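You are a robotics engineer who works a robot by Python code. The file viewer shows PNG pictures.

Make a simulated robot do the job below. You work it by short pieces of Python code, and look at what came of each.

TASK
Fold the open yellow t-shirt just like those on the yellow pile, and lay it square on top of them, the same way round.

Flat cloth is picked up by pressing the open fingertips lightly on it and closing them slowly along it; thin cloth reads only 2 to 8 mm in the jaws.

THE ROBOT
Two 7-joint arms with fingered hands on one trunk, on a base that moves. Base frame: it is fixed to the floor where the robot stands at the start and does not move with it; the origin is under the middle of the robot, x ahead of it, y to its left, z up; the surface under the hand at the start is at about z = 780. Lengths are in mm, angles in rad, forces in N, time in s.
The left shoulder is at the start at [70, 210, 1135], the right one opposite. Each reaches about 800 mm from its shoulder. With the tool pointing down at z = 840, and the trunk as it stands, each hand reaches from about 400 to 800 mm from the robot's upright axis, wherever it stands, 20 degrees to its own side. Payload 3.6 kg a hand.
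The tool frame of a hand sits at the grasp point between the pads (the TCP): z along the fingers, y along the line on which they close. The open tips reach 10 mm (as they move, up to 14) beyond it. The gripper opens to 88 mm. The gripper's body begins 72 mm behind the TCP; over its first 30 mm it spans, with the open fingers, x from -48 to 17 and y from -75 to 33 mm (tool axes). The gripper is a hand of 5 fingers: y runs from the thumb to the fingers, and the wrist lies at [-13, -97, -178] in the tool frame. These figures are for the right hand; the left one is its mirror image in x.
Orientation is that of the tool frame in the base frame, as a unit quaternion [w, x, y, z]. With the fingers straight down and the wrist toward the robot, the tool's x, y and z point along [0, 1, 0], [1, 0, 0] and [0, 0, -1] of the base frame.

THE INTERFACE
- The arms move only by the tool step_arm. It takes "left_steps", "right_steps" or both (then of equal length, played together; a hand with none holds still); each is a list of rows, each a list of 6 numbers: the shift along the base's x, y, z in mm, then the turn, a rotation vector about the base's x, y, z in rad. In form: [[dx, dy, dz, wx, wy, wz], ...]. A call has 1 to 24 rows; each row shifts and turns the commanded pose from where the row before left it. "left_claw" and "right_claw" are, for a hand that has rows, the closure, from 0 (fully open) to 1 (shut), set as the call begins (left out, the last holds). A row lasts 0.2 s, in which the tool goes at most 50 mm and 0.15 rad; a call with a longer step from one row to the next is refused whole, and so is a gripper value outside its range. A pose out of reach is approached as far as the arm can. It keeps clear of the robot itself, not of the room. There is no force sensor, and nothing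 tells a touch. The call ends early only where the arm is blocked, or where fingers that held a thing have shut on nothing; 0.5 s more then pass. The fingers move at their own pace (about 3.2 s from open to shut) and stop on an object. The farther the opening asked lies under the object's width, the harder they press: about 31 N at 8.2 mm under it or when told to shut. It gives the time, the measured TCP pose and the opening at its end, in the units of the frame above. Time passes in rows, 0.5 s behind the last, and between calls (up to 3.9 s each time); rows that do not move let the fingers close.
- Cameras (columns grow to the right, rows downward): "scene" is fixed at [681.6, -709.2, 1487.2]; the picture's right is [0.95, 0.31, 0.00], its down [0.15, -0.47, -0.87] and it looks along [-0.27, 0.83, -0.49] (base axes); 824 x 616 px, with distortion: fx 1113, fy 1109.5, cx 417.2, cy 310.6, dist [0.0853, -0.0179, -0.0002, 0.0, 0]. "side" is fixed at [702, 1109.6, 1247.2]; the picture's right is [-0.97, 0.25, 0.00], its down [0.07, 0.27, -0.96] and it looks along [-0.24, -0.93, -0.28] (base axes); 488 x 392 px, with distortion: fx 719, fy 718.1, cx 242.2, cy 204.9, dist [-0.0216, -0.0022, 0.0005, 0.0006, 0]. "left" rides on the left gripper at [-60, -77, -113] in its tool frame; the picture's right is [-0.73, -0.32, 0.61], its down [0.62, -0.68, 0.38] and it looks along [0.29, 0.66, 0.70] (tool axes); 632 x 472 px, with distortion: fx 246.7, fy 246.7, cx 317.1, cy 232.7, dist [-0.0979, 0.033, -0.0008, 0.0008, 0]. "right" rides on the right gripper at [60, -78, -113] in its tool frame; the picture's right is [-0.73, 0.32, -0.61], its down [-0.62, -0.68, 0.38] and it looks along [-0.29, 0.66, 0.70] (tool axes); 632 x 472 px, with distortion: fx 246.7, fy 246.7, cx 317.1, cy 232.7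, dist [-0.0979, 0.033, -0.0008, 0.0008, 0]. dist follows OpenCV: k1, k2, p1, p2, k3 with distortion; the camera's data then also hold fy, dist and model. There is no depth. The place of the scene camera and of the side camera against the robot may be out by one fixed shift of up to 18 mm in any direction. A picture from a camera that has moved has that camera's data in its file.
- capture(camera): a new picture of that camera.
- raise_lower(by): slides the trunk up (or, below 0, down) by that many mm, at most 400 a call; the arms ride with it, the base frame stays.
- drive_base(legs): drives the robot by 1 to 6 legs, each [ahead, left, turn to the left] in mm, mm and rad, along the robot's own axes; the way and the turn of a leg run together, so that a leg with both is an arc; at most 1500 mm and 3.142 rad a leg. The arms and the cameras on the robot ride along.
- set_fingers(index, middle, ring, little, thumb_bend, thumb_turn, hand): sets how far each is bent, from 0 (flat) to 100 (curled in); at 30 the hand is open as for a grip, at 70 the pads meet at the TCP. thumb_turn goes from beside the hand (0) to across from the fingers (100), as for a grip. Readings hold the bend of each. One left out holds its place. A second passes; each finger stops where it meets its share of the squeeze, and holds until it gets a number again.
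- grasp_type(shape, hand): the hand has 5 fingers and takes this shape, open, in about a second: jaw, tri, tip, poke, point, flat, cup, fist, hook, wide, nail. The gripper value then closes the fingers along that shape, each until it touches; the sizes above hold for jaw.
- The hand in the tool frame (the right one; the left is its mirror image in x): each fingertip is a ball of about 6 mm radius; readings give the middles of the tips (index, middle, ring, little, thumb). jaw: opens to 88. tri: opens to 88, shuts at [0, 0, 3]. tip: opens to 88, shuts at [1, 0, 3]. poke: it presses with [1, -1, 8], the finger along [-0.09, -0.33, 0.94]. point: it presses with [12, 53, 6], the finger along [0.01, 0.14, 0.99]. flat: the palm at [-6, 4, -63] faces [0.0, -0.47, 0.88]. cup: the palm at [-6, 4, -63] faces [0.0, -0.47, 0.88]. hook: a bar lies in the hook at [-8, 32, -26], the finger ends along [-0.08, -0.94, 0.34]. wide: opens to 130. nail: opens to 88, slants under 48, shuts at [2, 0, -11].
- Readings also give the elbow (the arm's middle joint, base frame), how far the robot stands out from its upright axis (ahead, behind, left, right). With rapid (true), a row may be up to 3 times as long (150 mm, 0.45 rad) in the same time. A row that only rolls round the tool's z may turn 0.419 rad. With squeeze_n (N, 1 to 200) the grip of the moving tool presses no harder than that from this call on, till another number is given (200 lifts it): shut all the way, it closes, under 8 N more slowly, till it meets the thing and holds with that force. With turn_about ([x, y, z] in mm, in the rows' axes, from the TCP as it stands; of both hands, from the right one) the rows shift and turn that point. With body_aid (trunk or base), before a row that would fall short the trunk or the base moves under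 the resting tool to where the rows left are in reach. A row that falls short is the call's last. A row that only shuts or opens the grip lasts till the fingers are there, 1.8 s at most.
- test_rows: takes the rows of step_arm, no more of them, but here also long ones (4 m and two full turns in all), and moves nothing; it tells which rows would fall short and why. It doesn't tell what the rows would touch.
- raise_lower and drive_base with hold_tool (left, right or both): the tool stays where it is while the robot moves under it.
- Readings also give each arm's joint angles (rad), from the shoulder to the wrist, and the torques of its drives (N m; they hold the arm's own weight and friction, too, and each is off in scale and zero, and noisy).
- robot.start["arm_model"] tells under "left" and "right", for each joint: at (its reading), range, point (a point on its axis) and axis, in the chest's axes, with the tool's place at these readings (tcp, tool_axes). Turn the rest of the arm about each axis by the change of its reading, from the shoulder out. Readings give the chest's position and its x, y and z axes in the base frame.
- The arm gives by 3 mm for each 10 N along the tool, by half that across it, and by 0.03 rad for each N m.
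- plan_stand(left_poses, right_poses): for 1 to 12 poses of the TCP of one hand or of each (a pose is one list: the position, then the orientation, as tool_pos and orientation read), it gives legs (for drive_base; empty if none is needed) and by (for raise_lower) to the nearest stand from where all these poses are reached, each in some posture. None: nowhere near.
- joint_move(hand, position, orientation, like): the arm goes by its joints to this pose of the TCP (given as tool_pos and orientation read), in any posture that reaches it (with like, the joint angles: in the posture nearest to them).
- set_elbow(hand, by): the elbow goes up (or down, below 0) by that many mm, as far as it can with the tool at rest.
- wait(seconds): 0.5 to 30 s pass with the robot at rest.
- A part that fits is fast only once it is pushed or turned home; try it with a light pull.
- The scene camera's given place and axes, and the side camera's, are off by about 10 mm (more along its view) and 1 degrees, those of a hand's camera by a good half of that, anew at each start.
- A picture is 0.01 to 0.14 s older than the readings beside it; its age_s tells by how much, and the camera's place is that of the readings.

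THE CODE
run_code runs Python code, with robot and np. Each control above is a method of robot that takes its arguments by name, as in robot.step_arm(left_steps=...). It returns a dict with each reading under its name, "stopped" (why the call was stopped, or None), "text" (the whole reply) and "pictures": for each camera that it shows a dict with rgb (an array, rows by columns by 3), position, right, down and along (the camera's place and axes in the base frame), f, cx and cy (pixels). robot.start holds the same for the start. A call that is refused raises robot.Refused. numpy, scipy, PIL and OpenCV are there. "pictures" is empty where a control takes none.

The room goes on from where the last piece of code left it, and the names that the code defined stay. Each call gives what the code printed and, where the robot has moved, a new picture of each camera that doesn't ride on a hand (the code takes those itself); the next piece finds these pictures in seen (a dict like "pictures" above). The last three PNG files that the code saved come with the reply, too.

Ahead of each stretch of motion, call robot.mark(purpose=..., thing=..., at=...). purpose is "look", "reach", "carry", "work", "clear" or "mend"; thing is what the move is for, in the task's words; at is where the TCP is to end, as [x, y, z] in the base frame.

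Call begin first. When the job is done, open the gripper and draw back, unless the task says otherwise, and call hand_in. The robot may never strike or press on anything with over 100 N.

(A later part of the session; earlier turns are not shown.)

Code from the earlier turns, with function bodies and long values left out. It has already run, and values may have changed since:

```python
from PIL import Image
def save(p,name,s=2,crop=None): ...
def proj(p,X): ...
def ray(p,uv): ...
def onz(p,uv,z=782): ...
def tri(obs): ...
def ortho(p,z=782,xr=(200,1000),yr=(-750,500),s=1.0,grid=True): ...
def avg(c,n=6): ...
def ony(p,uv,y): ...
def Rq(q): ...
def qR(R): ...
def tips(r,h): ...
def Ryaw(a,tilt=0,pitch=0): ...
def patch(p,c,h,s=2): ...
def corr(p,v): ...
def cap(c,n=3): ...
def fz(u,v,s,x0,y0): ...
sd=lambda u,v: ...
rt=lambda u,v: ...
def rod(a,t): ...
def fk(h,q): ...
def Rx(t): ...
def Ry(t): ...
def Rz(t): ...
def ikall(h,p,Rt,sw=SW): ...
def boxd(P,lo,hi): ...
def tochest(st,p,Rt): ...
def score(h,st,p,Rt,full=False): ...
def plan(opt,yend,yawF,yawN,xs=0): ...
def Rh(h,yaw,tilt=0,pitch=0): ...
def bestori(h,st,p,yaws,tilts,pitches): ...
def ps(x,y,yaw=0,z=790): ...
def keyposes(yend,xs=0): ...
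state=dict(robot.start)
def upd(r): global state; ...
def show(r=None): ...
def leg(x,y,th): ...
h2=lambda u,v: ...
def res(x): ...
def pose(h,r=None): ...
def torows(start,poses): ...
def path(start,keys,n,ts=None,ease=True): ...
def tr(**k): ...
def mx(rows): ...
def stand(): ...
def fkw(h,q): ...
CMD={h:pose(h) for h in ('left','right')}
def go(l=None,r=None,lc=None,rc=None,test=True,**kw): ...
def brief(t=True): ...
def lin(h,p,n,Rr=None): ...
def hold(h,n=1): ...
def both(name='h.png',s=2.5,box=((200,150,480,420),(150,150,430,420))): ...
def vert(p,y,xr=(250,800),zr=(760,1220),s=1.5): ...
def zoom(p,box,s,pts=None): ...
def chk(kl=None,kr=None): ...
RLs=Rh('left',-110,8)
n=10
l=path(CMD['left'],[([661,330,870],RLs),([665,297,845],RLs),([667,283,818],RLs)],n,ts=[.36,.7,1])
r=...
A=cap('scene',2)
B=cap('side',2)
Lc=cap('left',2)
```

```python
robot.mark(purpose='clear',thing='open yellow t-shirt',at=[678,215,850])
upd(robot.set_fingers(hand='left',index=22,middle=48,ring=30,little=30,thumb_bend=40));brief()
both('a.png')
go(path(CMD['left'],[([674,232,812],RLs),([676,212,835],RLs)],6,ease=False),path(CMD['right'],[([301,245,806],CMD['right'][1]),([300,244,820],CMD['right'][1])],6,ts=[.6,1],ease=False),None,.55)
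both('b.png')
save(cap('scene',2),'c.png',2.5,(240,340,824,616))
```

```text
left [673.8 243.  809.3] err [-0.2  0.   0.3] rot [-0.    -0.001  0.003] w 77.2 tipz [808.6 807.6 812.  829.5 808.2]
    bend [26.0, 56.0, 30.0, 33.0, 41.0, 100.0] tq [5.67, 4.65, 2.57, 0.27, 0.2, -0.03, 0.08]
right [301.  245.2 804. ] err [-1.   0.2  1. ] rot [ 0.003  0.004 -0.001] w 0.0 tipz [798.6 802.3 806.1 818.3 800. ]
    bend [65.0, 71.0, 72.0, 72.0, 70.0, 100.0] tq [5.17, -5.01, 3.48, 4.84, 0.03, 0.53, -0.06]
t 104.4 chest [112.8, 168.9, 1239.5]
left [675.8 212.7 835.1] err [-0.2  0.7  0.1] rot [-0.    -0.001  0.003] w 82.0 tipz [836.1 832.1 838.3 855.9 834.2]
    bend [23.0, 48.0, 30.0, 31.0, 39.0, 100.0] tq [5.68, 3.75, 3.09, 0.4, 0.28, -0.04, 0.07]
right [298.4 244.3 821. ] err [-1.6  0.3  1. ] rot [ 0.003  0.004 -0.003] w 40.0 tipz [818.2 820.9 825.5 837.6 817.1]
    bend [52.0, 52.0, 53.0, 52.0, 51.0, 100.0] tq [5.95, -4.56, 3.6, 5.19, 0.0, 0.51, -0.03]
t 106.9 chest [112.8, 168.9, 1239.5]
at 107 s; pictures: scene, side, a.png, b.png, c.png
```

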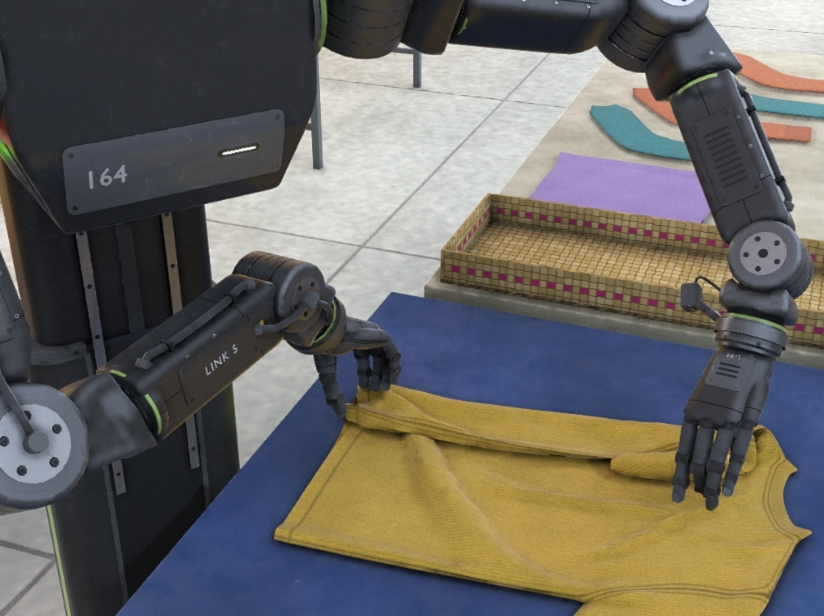

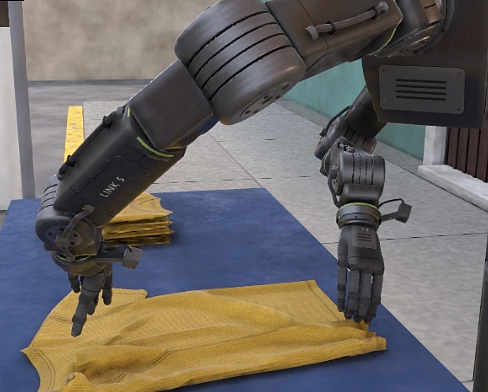

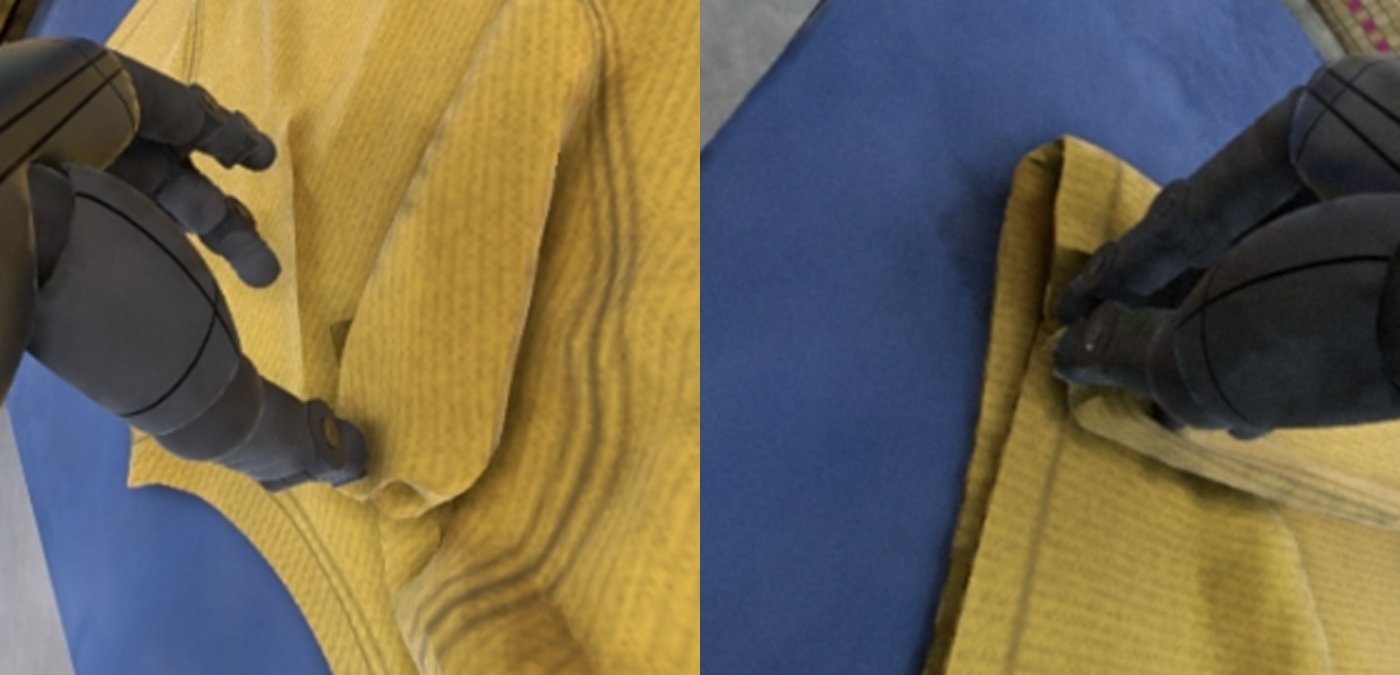

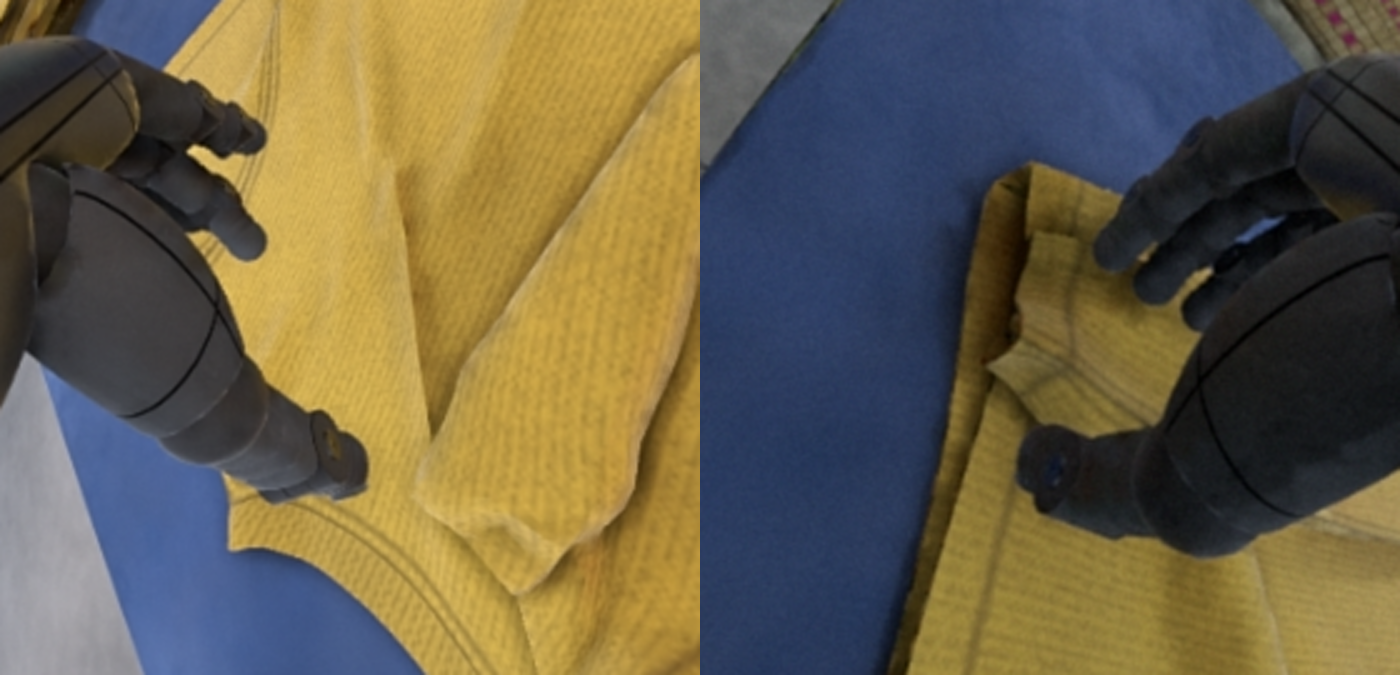

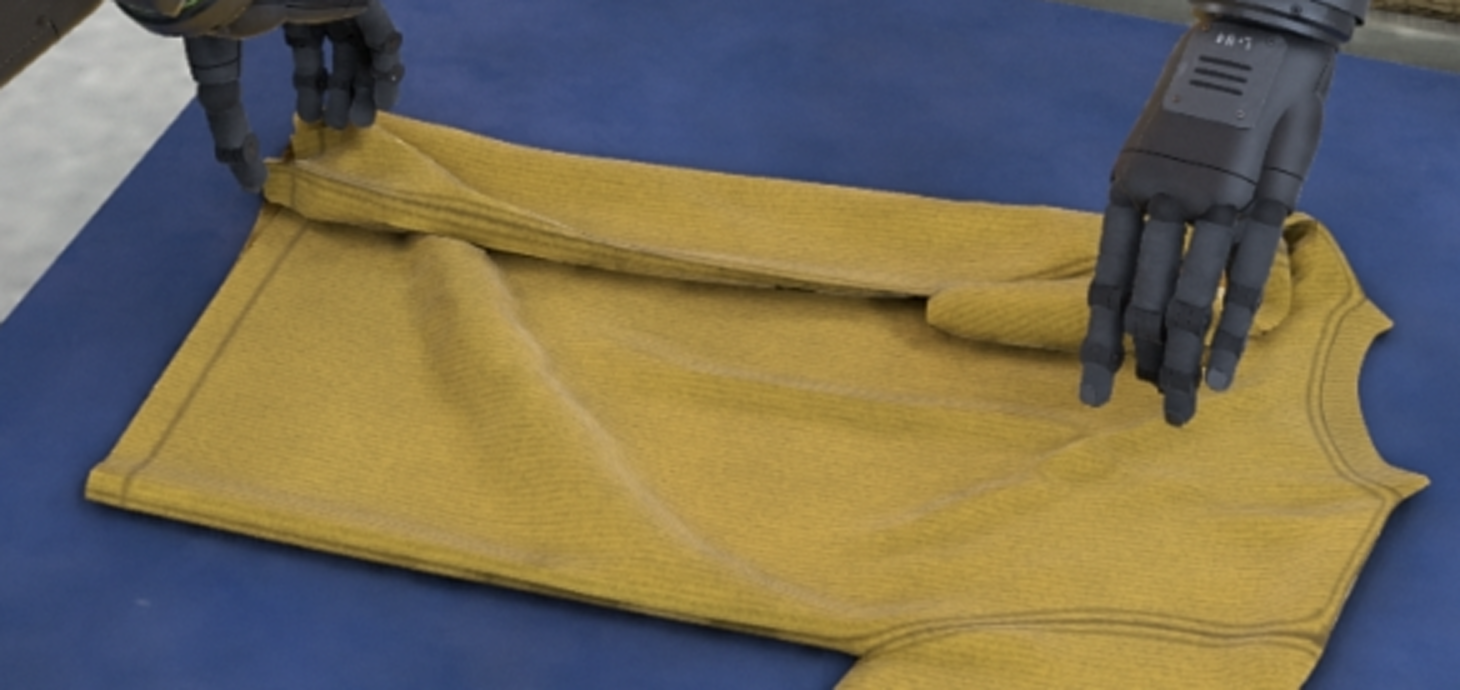

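```python
robot.mark(purpose='reach',thing='open yellow t-shirt',at=[660,0,830])
n=12
l=path(CMD['left'],[([690,190,890],Rh('left',-110,5)),([715,150,930],Rh('left',-112,0))],n,ts=[.55,1])
r=path(CMD['right'],[([303,205,848],Rh('right',78,8)),([310,50,850],Rh('right',80,8))],n,ts=[.25,1])
go(l,r,.4,.45)
A=cap('scene',3);B=cap('side',3);Lc=cap('left',3)
Image.fromarray(np.hstack([ortho(p,785,(250,820),(-80,400),1.7) for p in (A,B)])).save('a.png')
save(Lc,'l.png')
Image.fromarray(zoom(A,(590,400,824,560),6)).save('b.png')
```

```text
left [714.6 150.  929.7] err [-0.4  0.  -0.3] rot [-0.    -0.002 -0.003] w 54.0 tipz [926.3 926.  929.  939.6 926.5]
    bend [46.0, 46.0, 46.0, 46.0, 45.0, 99.0] tq [8.03, 1.59, 3.61, 0.14, 0.37, 0.09, 0.05]
right [308.5  50.  850.8] err [-1.5 -0.   0.8] rot [0.002 0.003 0.   ] w 46.5 tipz [847.1 848.8 854.  865.2 849.1]
    bend [49.0, 48.0, 48.0, 48.0, 50.0, 100.0] tq [9.67, 0.24, 4.16, 3.3, 0.21, 0.61, -0.03]
t 109.9 chest [112.9, 167.6, 1239.3]
at 110 s; pictures: scene, side, a.png, l.png, b.png
```

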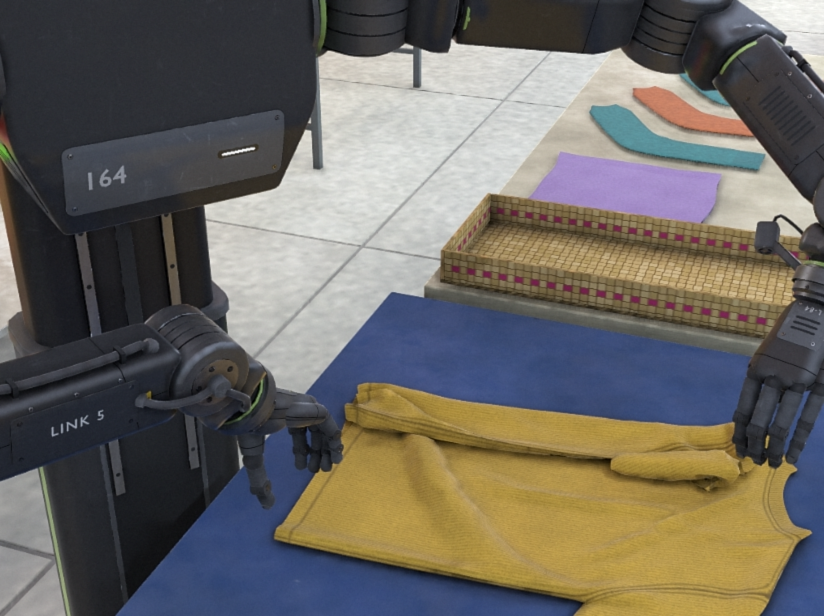

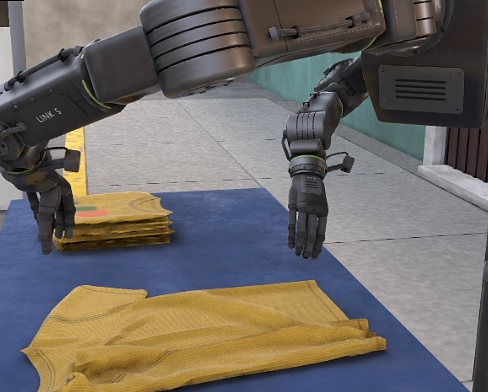

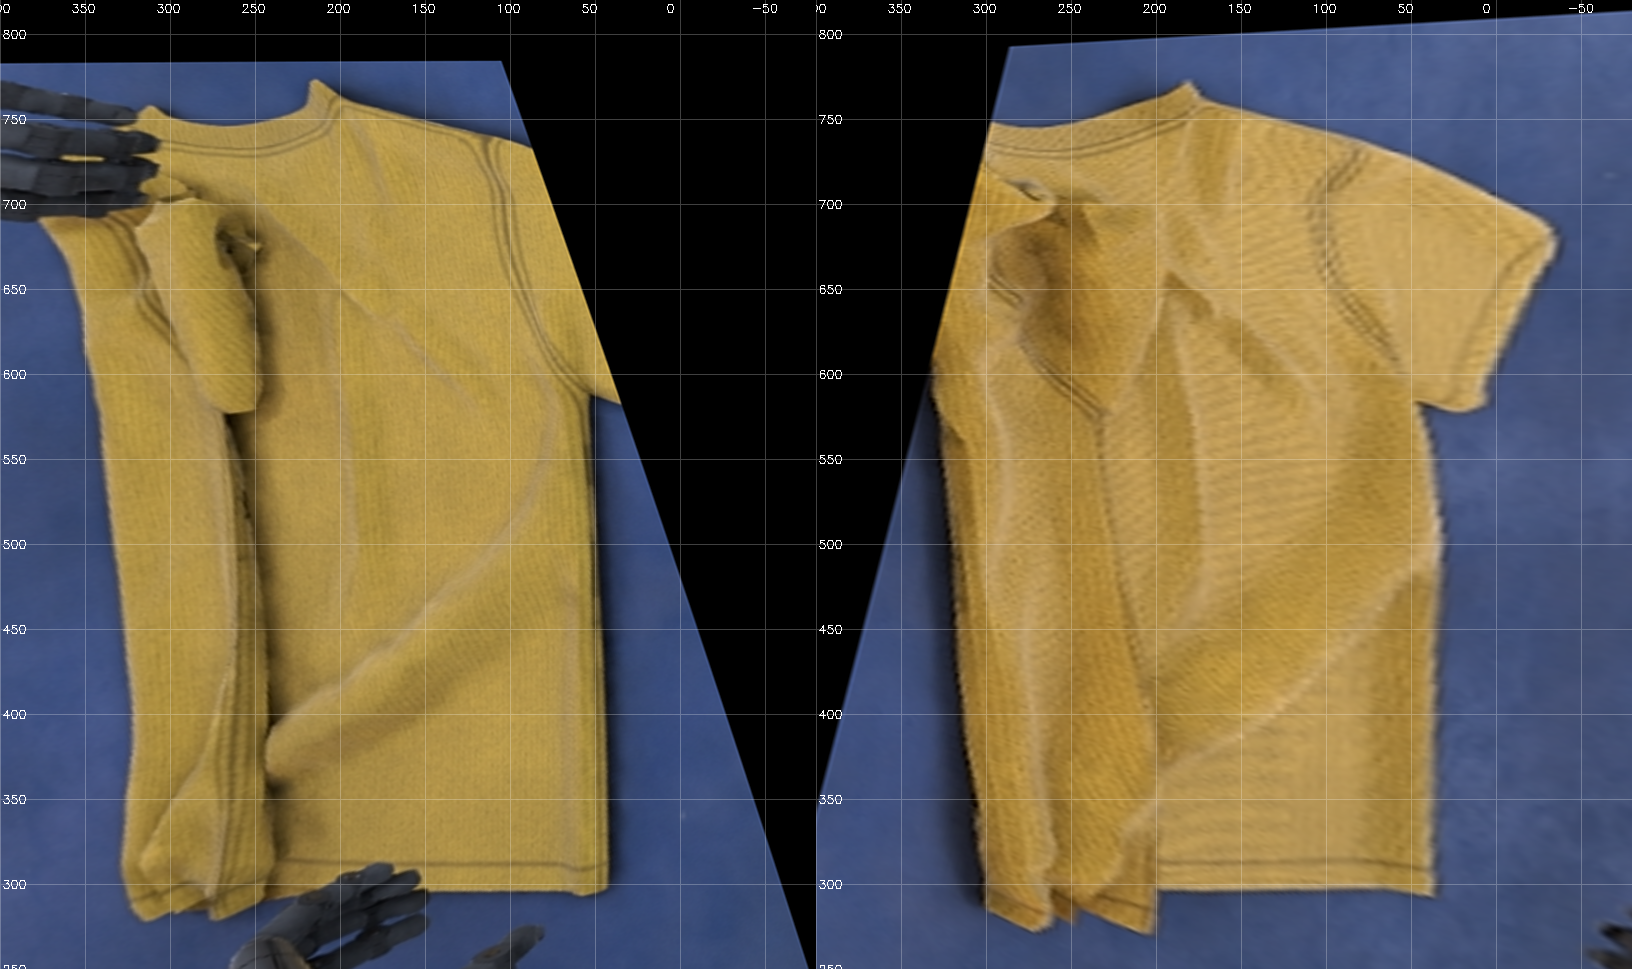

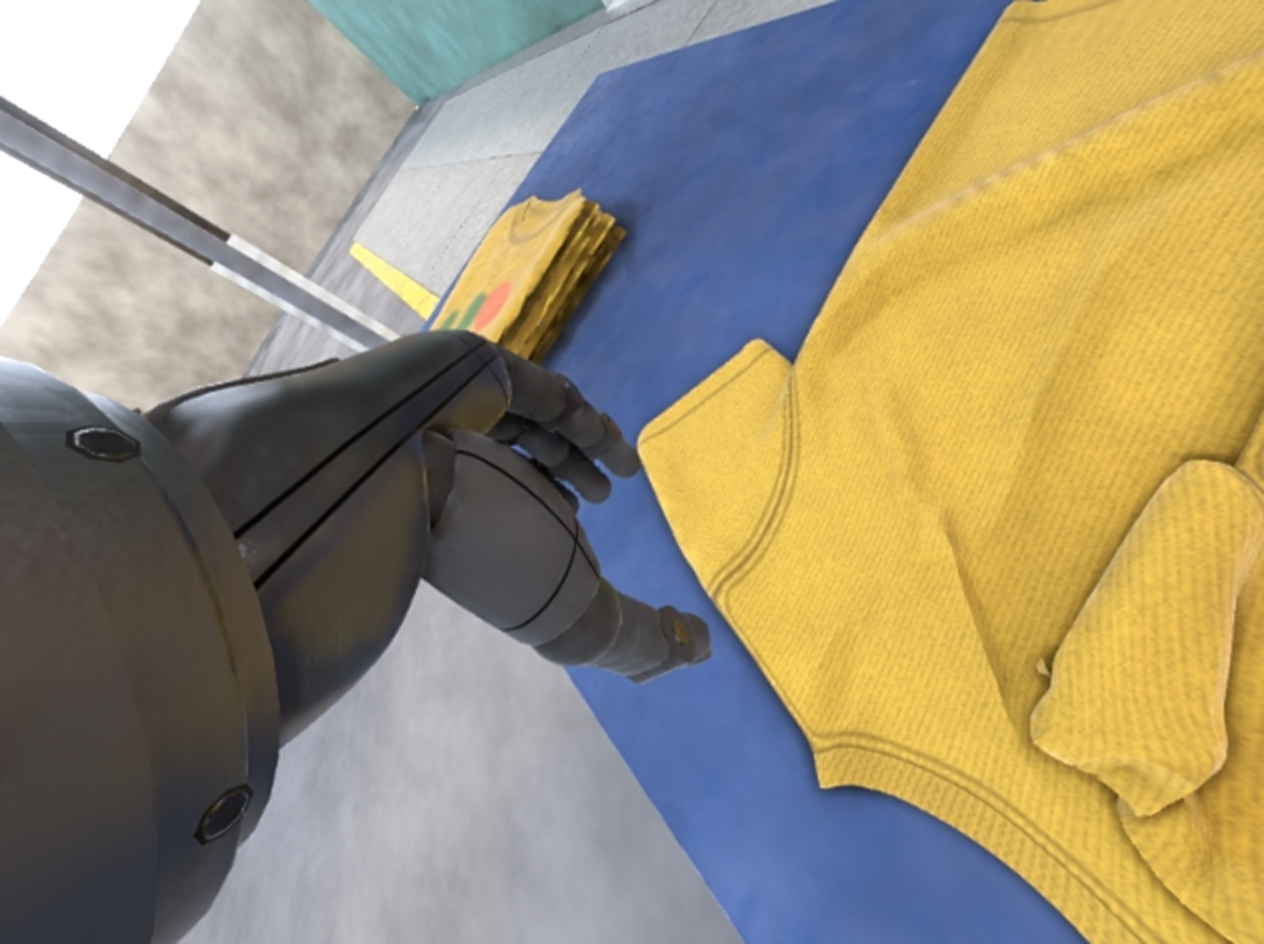

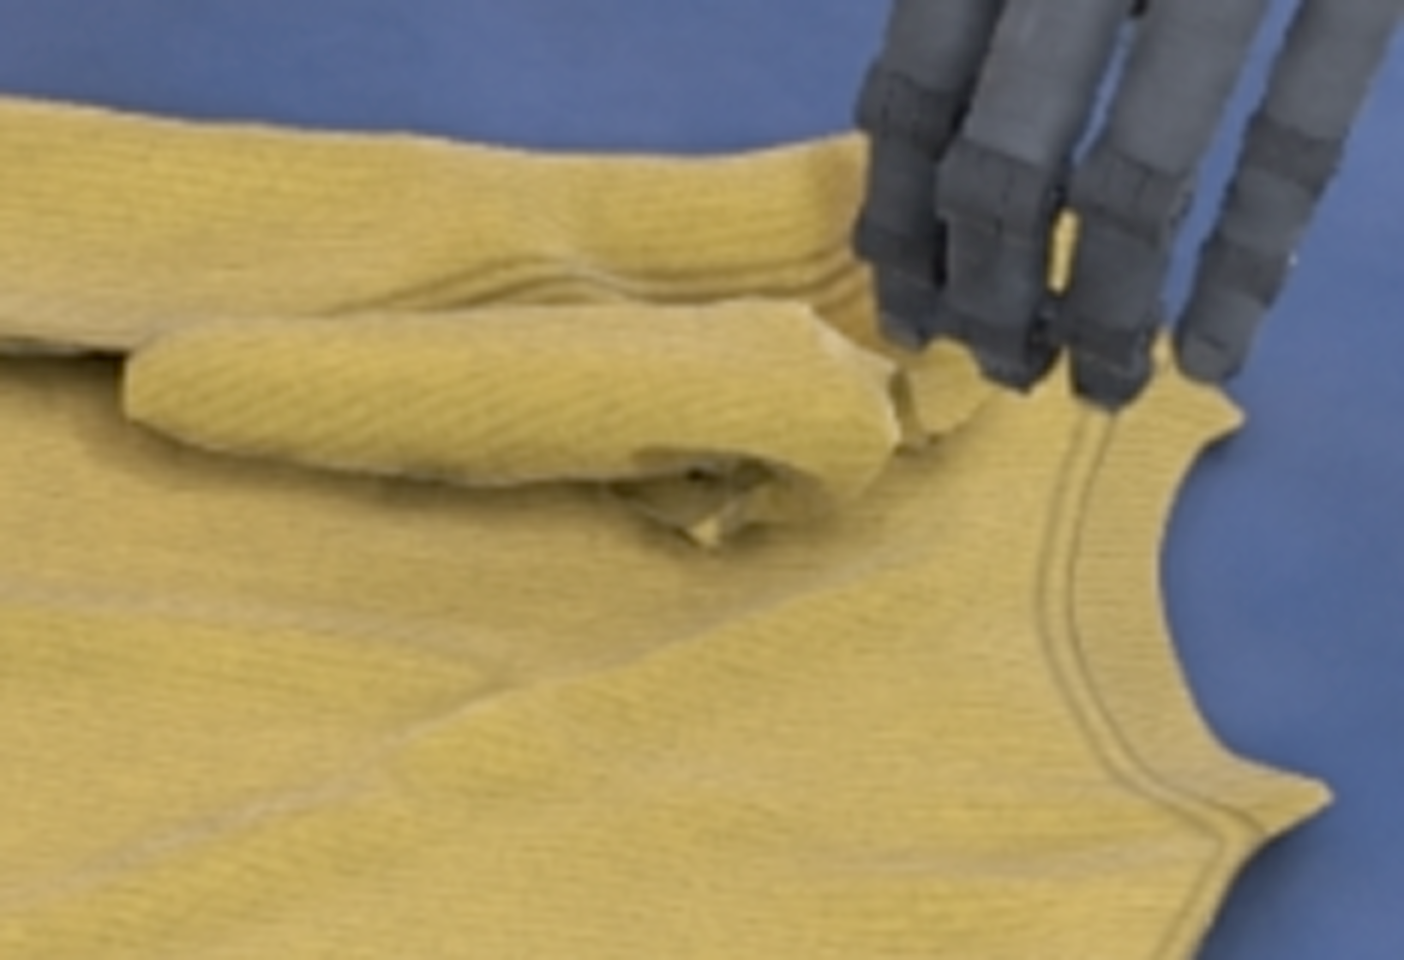

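```python
print('tip',tri([(A,fz(708,546,6,590,400)),(Lc,(519,333))]))
print('nose far corner',tri([(A,fz(845,497,6,590,400)),(Lc,(517,368))]))
print('top corner',tri([(A,fz(808,305,6,590,400)),(Lc,(611,385))]))
print('low corner',tri([(A,fz(127,385,6,590,400)),(Lc,(600,230))]))
print(Lc['position'])
Image.fromarray(np.hstack([zoom(Lc,(490,290,590,410),8),ortho(Lc,788,(560,752),(180,340),5)])).save('a.png')
```

```text
tip (array([676.3, 238.6, 790.9]), [0.2, 0.2])
nose far corner (array([697.9, 249. , 798.5]), [1.9, 1.9])
top corner (array([681.4, 282.9, 811.7]), [4.4, 4.4])
low corner (array([579.6, 244.6, 795.7]), [0.1, 0.1])
[ 693.72945617  246.36985154 1043.50083045]
at 110 s; pictures: a.png
```

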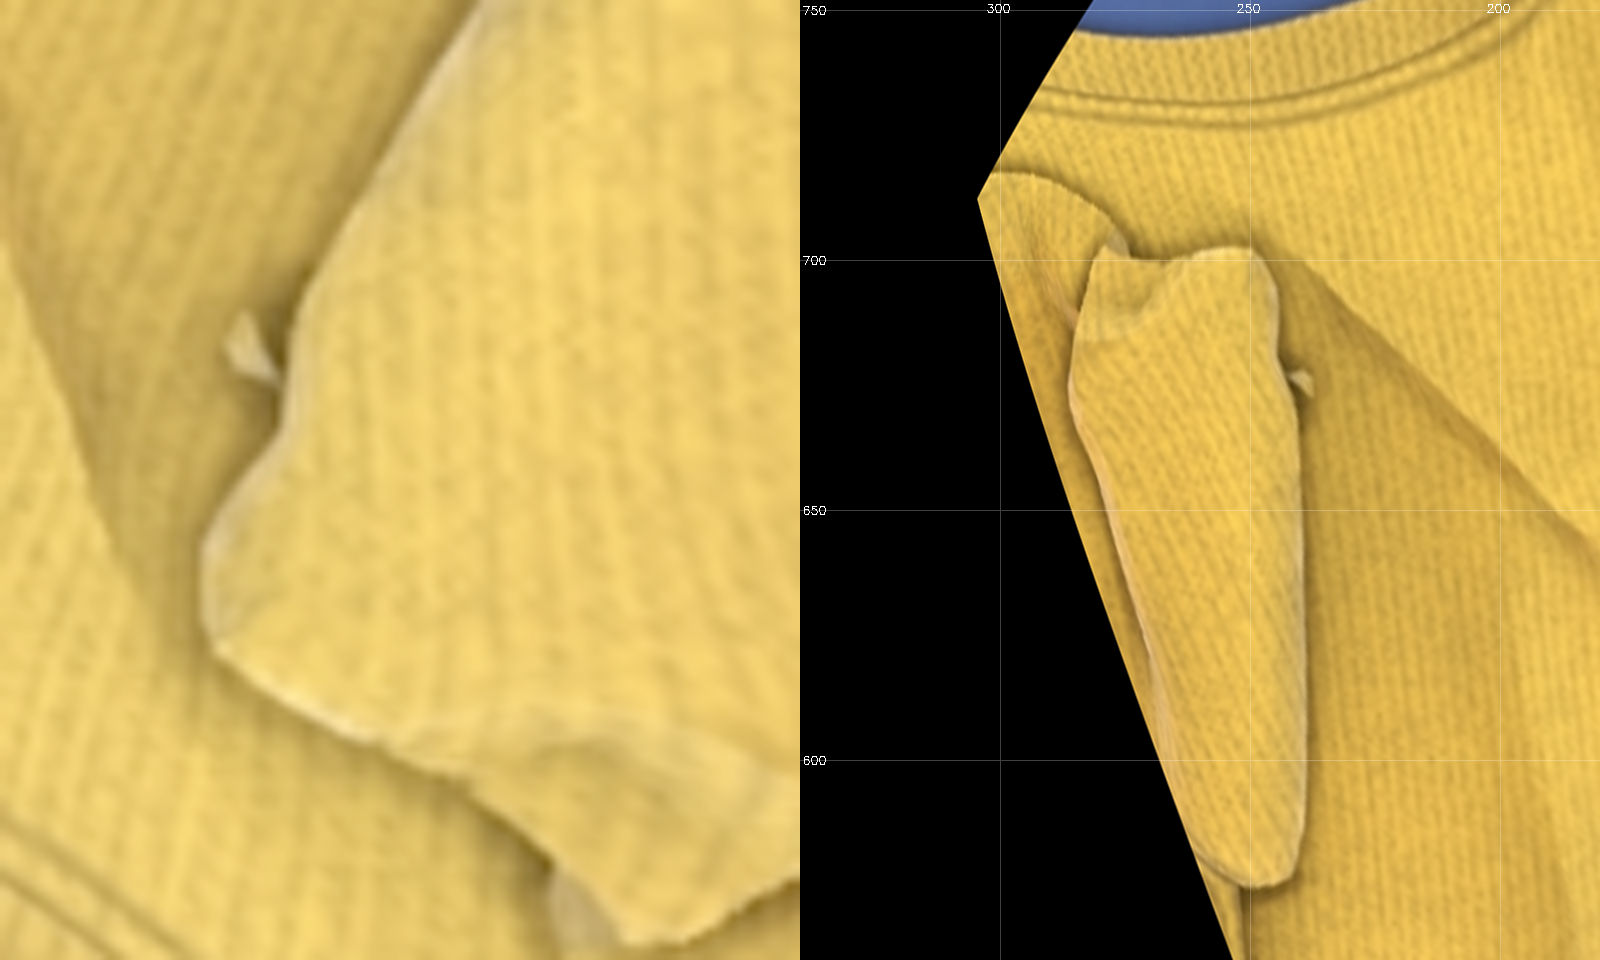

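```python
robot.mark(purpose='mend',thing='open yellow t-shirt',at=[675,245,792])
upd(robot.grasp_type(shape='poke',hand='left'));print(state['left_fingertips'],state['left_bend'])
RP=Rh('left',-95,0,-16);tp=np.array(state['left_fingertips'][0])
at=lambda c,Rr=None:np.array(c)-(RP if Rr is None else Rr)@tp
print((RP@np.array(state['left_fingertips']).T).T.round())
go(path(CMD['left'],[(at([678,212,835]),RP),(at([675,231,801]),RP)],9,ts=[.7,1]))
print(tips(state,'left').round(1))
A=cap('scene',2);Lc=cap('left',2)
Image.fromarray(np.hstack([zoom(A,(640,420,780,540),6,tips(state,'left')),zoom(Lc,(260,220,400,340),6,np.array([[676.3,238.6,790.9]]))])).save('a.png')
```

```text
[[-1.1, 5.5, 4.3], [8.2, -1.7, -35.1], [20.7, -6.3, -40.8], [31.7, -8.8, -46.9], [-10.4, 1.0, -31.9]] [65.0, 90.0, 91.0, 93.0, 100.0, 92.0]
[[ -1.  -4.  -6.]
 [  7.  -9.  34.]
 [ 20.  -7.  41.]
 [ 31.  -7.  48.]
 [-11.  -9.  30.]]
left [676.  235.1 806.7] err [-0.5  0.1  0.1] rot [0.    0.004 0.001] w 0.0 tipz [803.3 844.9 852.6 859.  841.2]
    bend [71.0, 93.0, 95.0, 96.0, 100.0, 100.0] tq [6.27, 2.45, 2.88, 0.24, 0.17, 0.3, 0.03]
right [308.4  50.  850.6] err [-1.6 -0.   0.6] rot [ 0.     0.003 -0.   ] w 46.5 tipz [846.8 848.5 853.7 864.9 848.9]
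    bend [49.0, 48.0, 48.0, 48.0, 50.0, 100.0] tq [9.09, 0.29, 4.02, 4.46, 0.15, 0.52, -0.08]
t 113.8 chest [112.7, 167.8, 1239.5]
[[674.  234.7 803.3]
 [682.1 225.8 844.9]
 [696.  226.5 852.6]
 [706.8 226.9 859. ]
 [670.6 228.  841.2]]
at 114 s; pictures: scene, side, a.png
```

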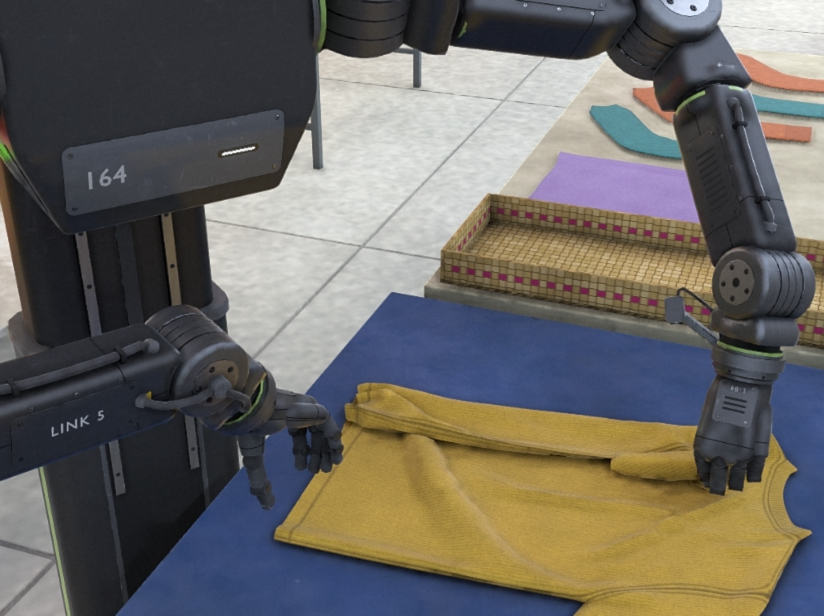

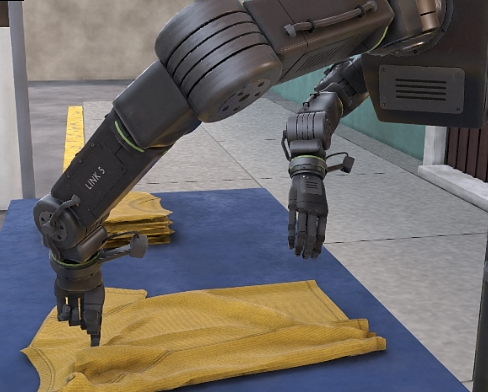

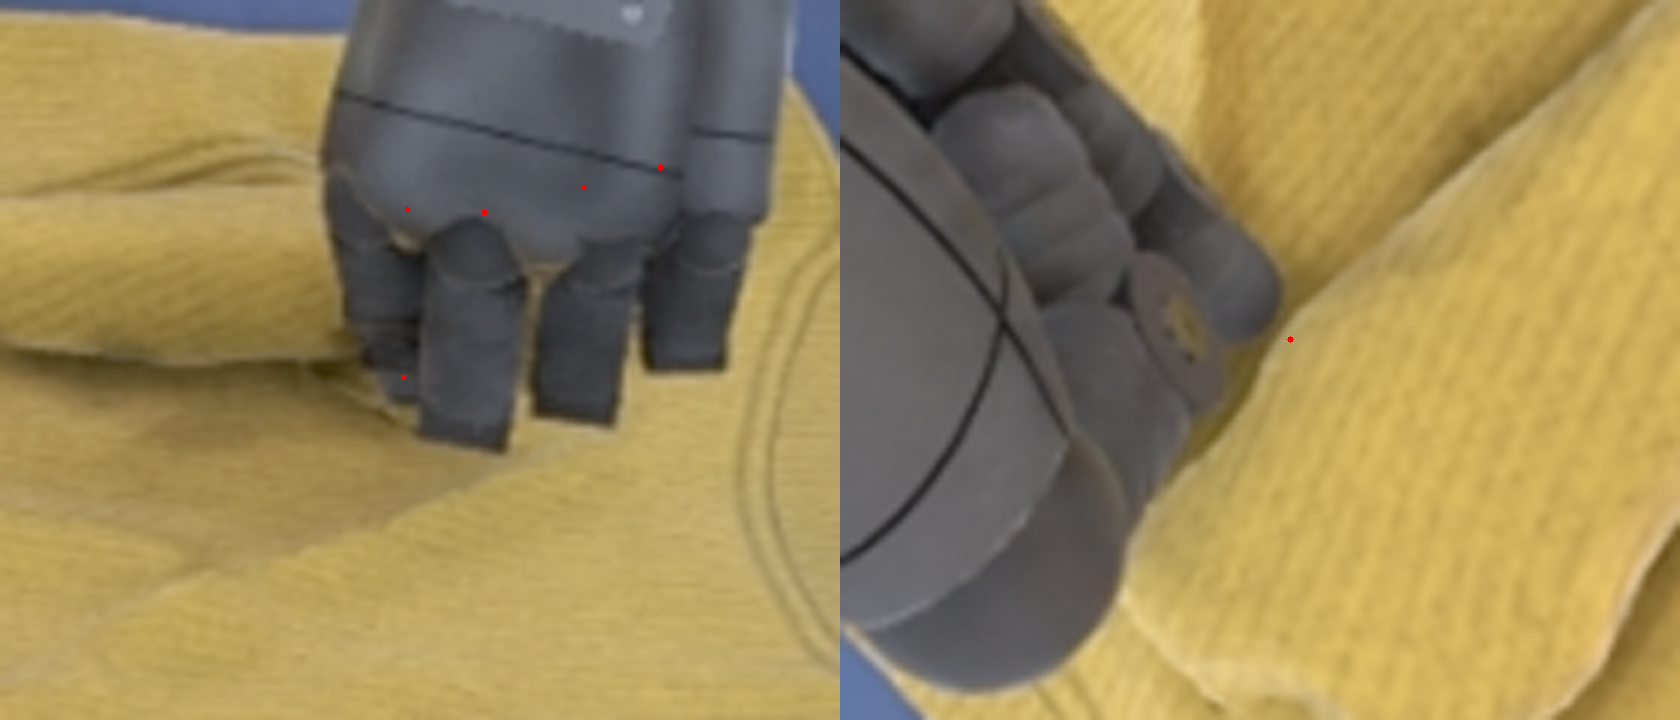

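```python
p=CMD['left'][0]
go(path(CMD['left'],[(p+[1,8,-6],RP),(p+[1.5,11.5,-15.3],RP)],3,ease=False),test=False)
p=CMD['left'][0]
go(path(CMD['left'],[(p+[1,-30,0],RP)],5,ease=False),test=False)
A=cap('scene',2);Lc=cap('left',2)
Image.fromarray(np.hstack([zoom(A,(600,410,790,560),4.8),zoom(Lc,(260,150,480,390),3)])).save('a.png')
```

```text
left [677.4 245.7 792.5] err [-0.6 -0.8  1.2] rot [-0.002  0.006  0.001] w 0.0 tipz [789.9 830.7 838.4 844.7 827. ]
    bend [71.0, 93.0, 95.0, 96.0, 100.0, 100.0] tq [5.38, 3.2, 1.87, -0.29, -0.01, 0.18, 0.01]
right [308.4  49.8 850.7] err [-1.6 -0.2  0.7] rot [ 0.     0.003 -0.   ] w 46.5 tipz [846.9 848.6 853.8 865.  849. ]
    bend [49.0, 48.0, 48.0, 48.0, 50.0, 100.0] tq [9.11, -0.07, 4.56, 4.13, 0.11, 0.56, -0.02]
t 114.8 chest [112.5, 167.6, 1239.6]
left [678.3 217.  791.2] err [-0.7  0.5 -0.1] rot [0.    0.004 0.001] w 0.0 tipz [789.6 829.4 837.1 843.5 825.7]
    bend [71.0, 93.0, 95.0, 96.0, 100.0, 100.0] tq [6.92, 2.47, 2.88, 0.31, 0.19, 0.17, 0.08]
right [308.4  50.1 850.7] err [-1.6  0.1  0.7] rot [ 0.     0.003 -0.   ] w 46.5 tipz [846.9 848.6 853.8 865.  849. ]
    bend [49.0, 48.0, 48.0, 48.0, 50.0, 100.0] tq [9.06, -0.09, 4.35, 4.14, 0.12, 0.47, -0.01]
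t 116.3 chest [112.7, 167.8, 1239.5]
at 116 s; pictures: scene, side, a.png
```

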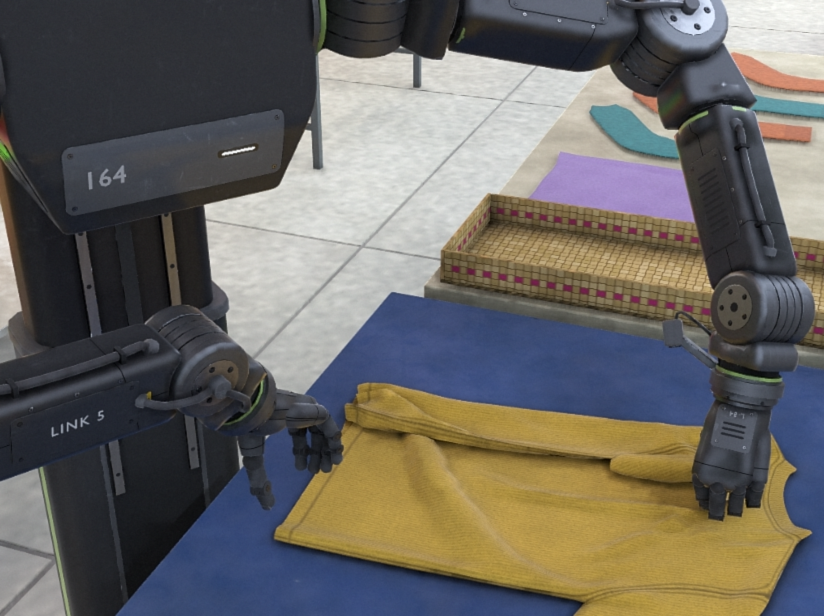

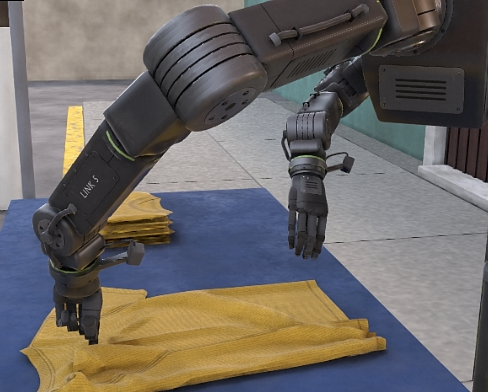

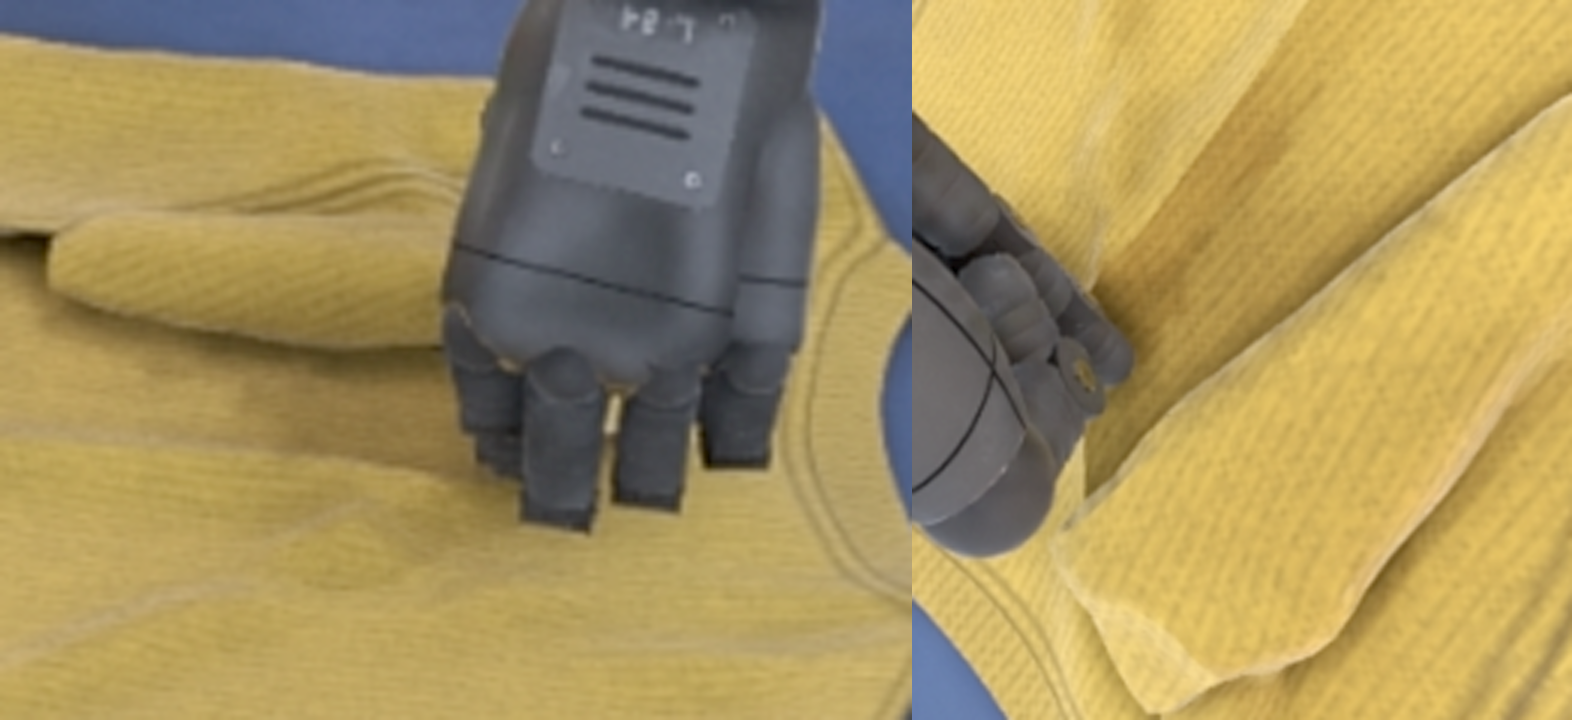

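```python
B=cap('side',4);Lc=cap('left',3)
save(Lc,'l.png');Image.fromarray(zoom(B,(20,310,200,392),8)).save('a.png')
print(Lc['position'])
Image.fromarray(ortho(Lc,800,(540,780),(170,380),4.5)).save('b.png')
```

```text
[627.73098222 268.48915016 923.40084034]
at 116 s; pictures: l.png, a.png, b.png
```

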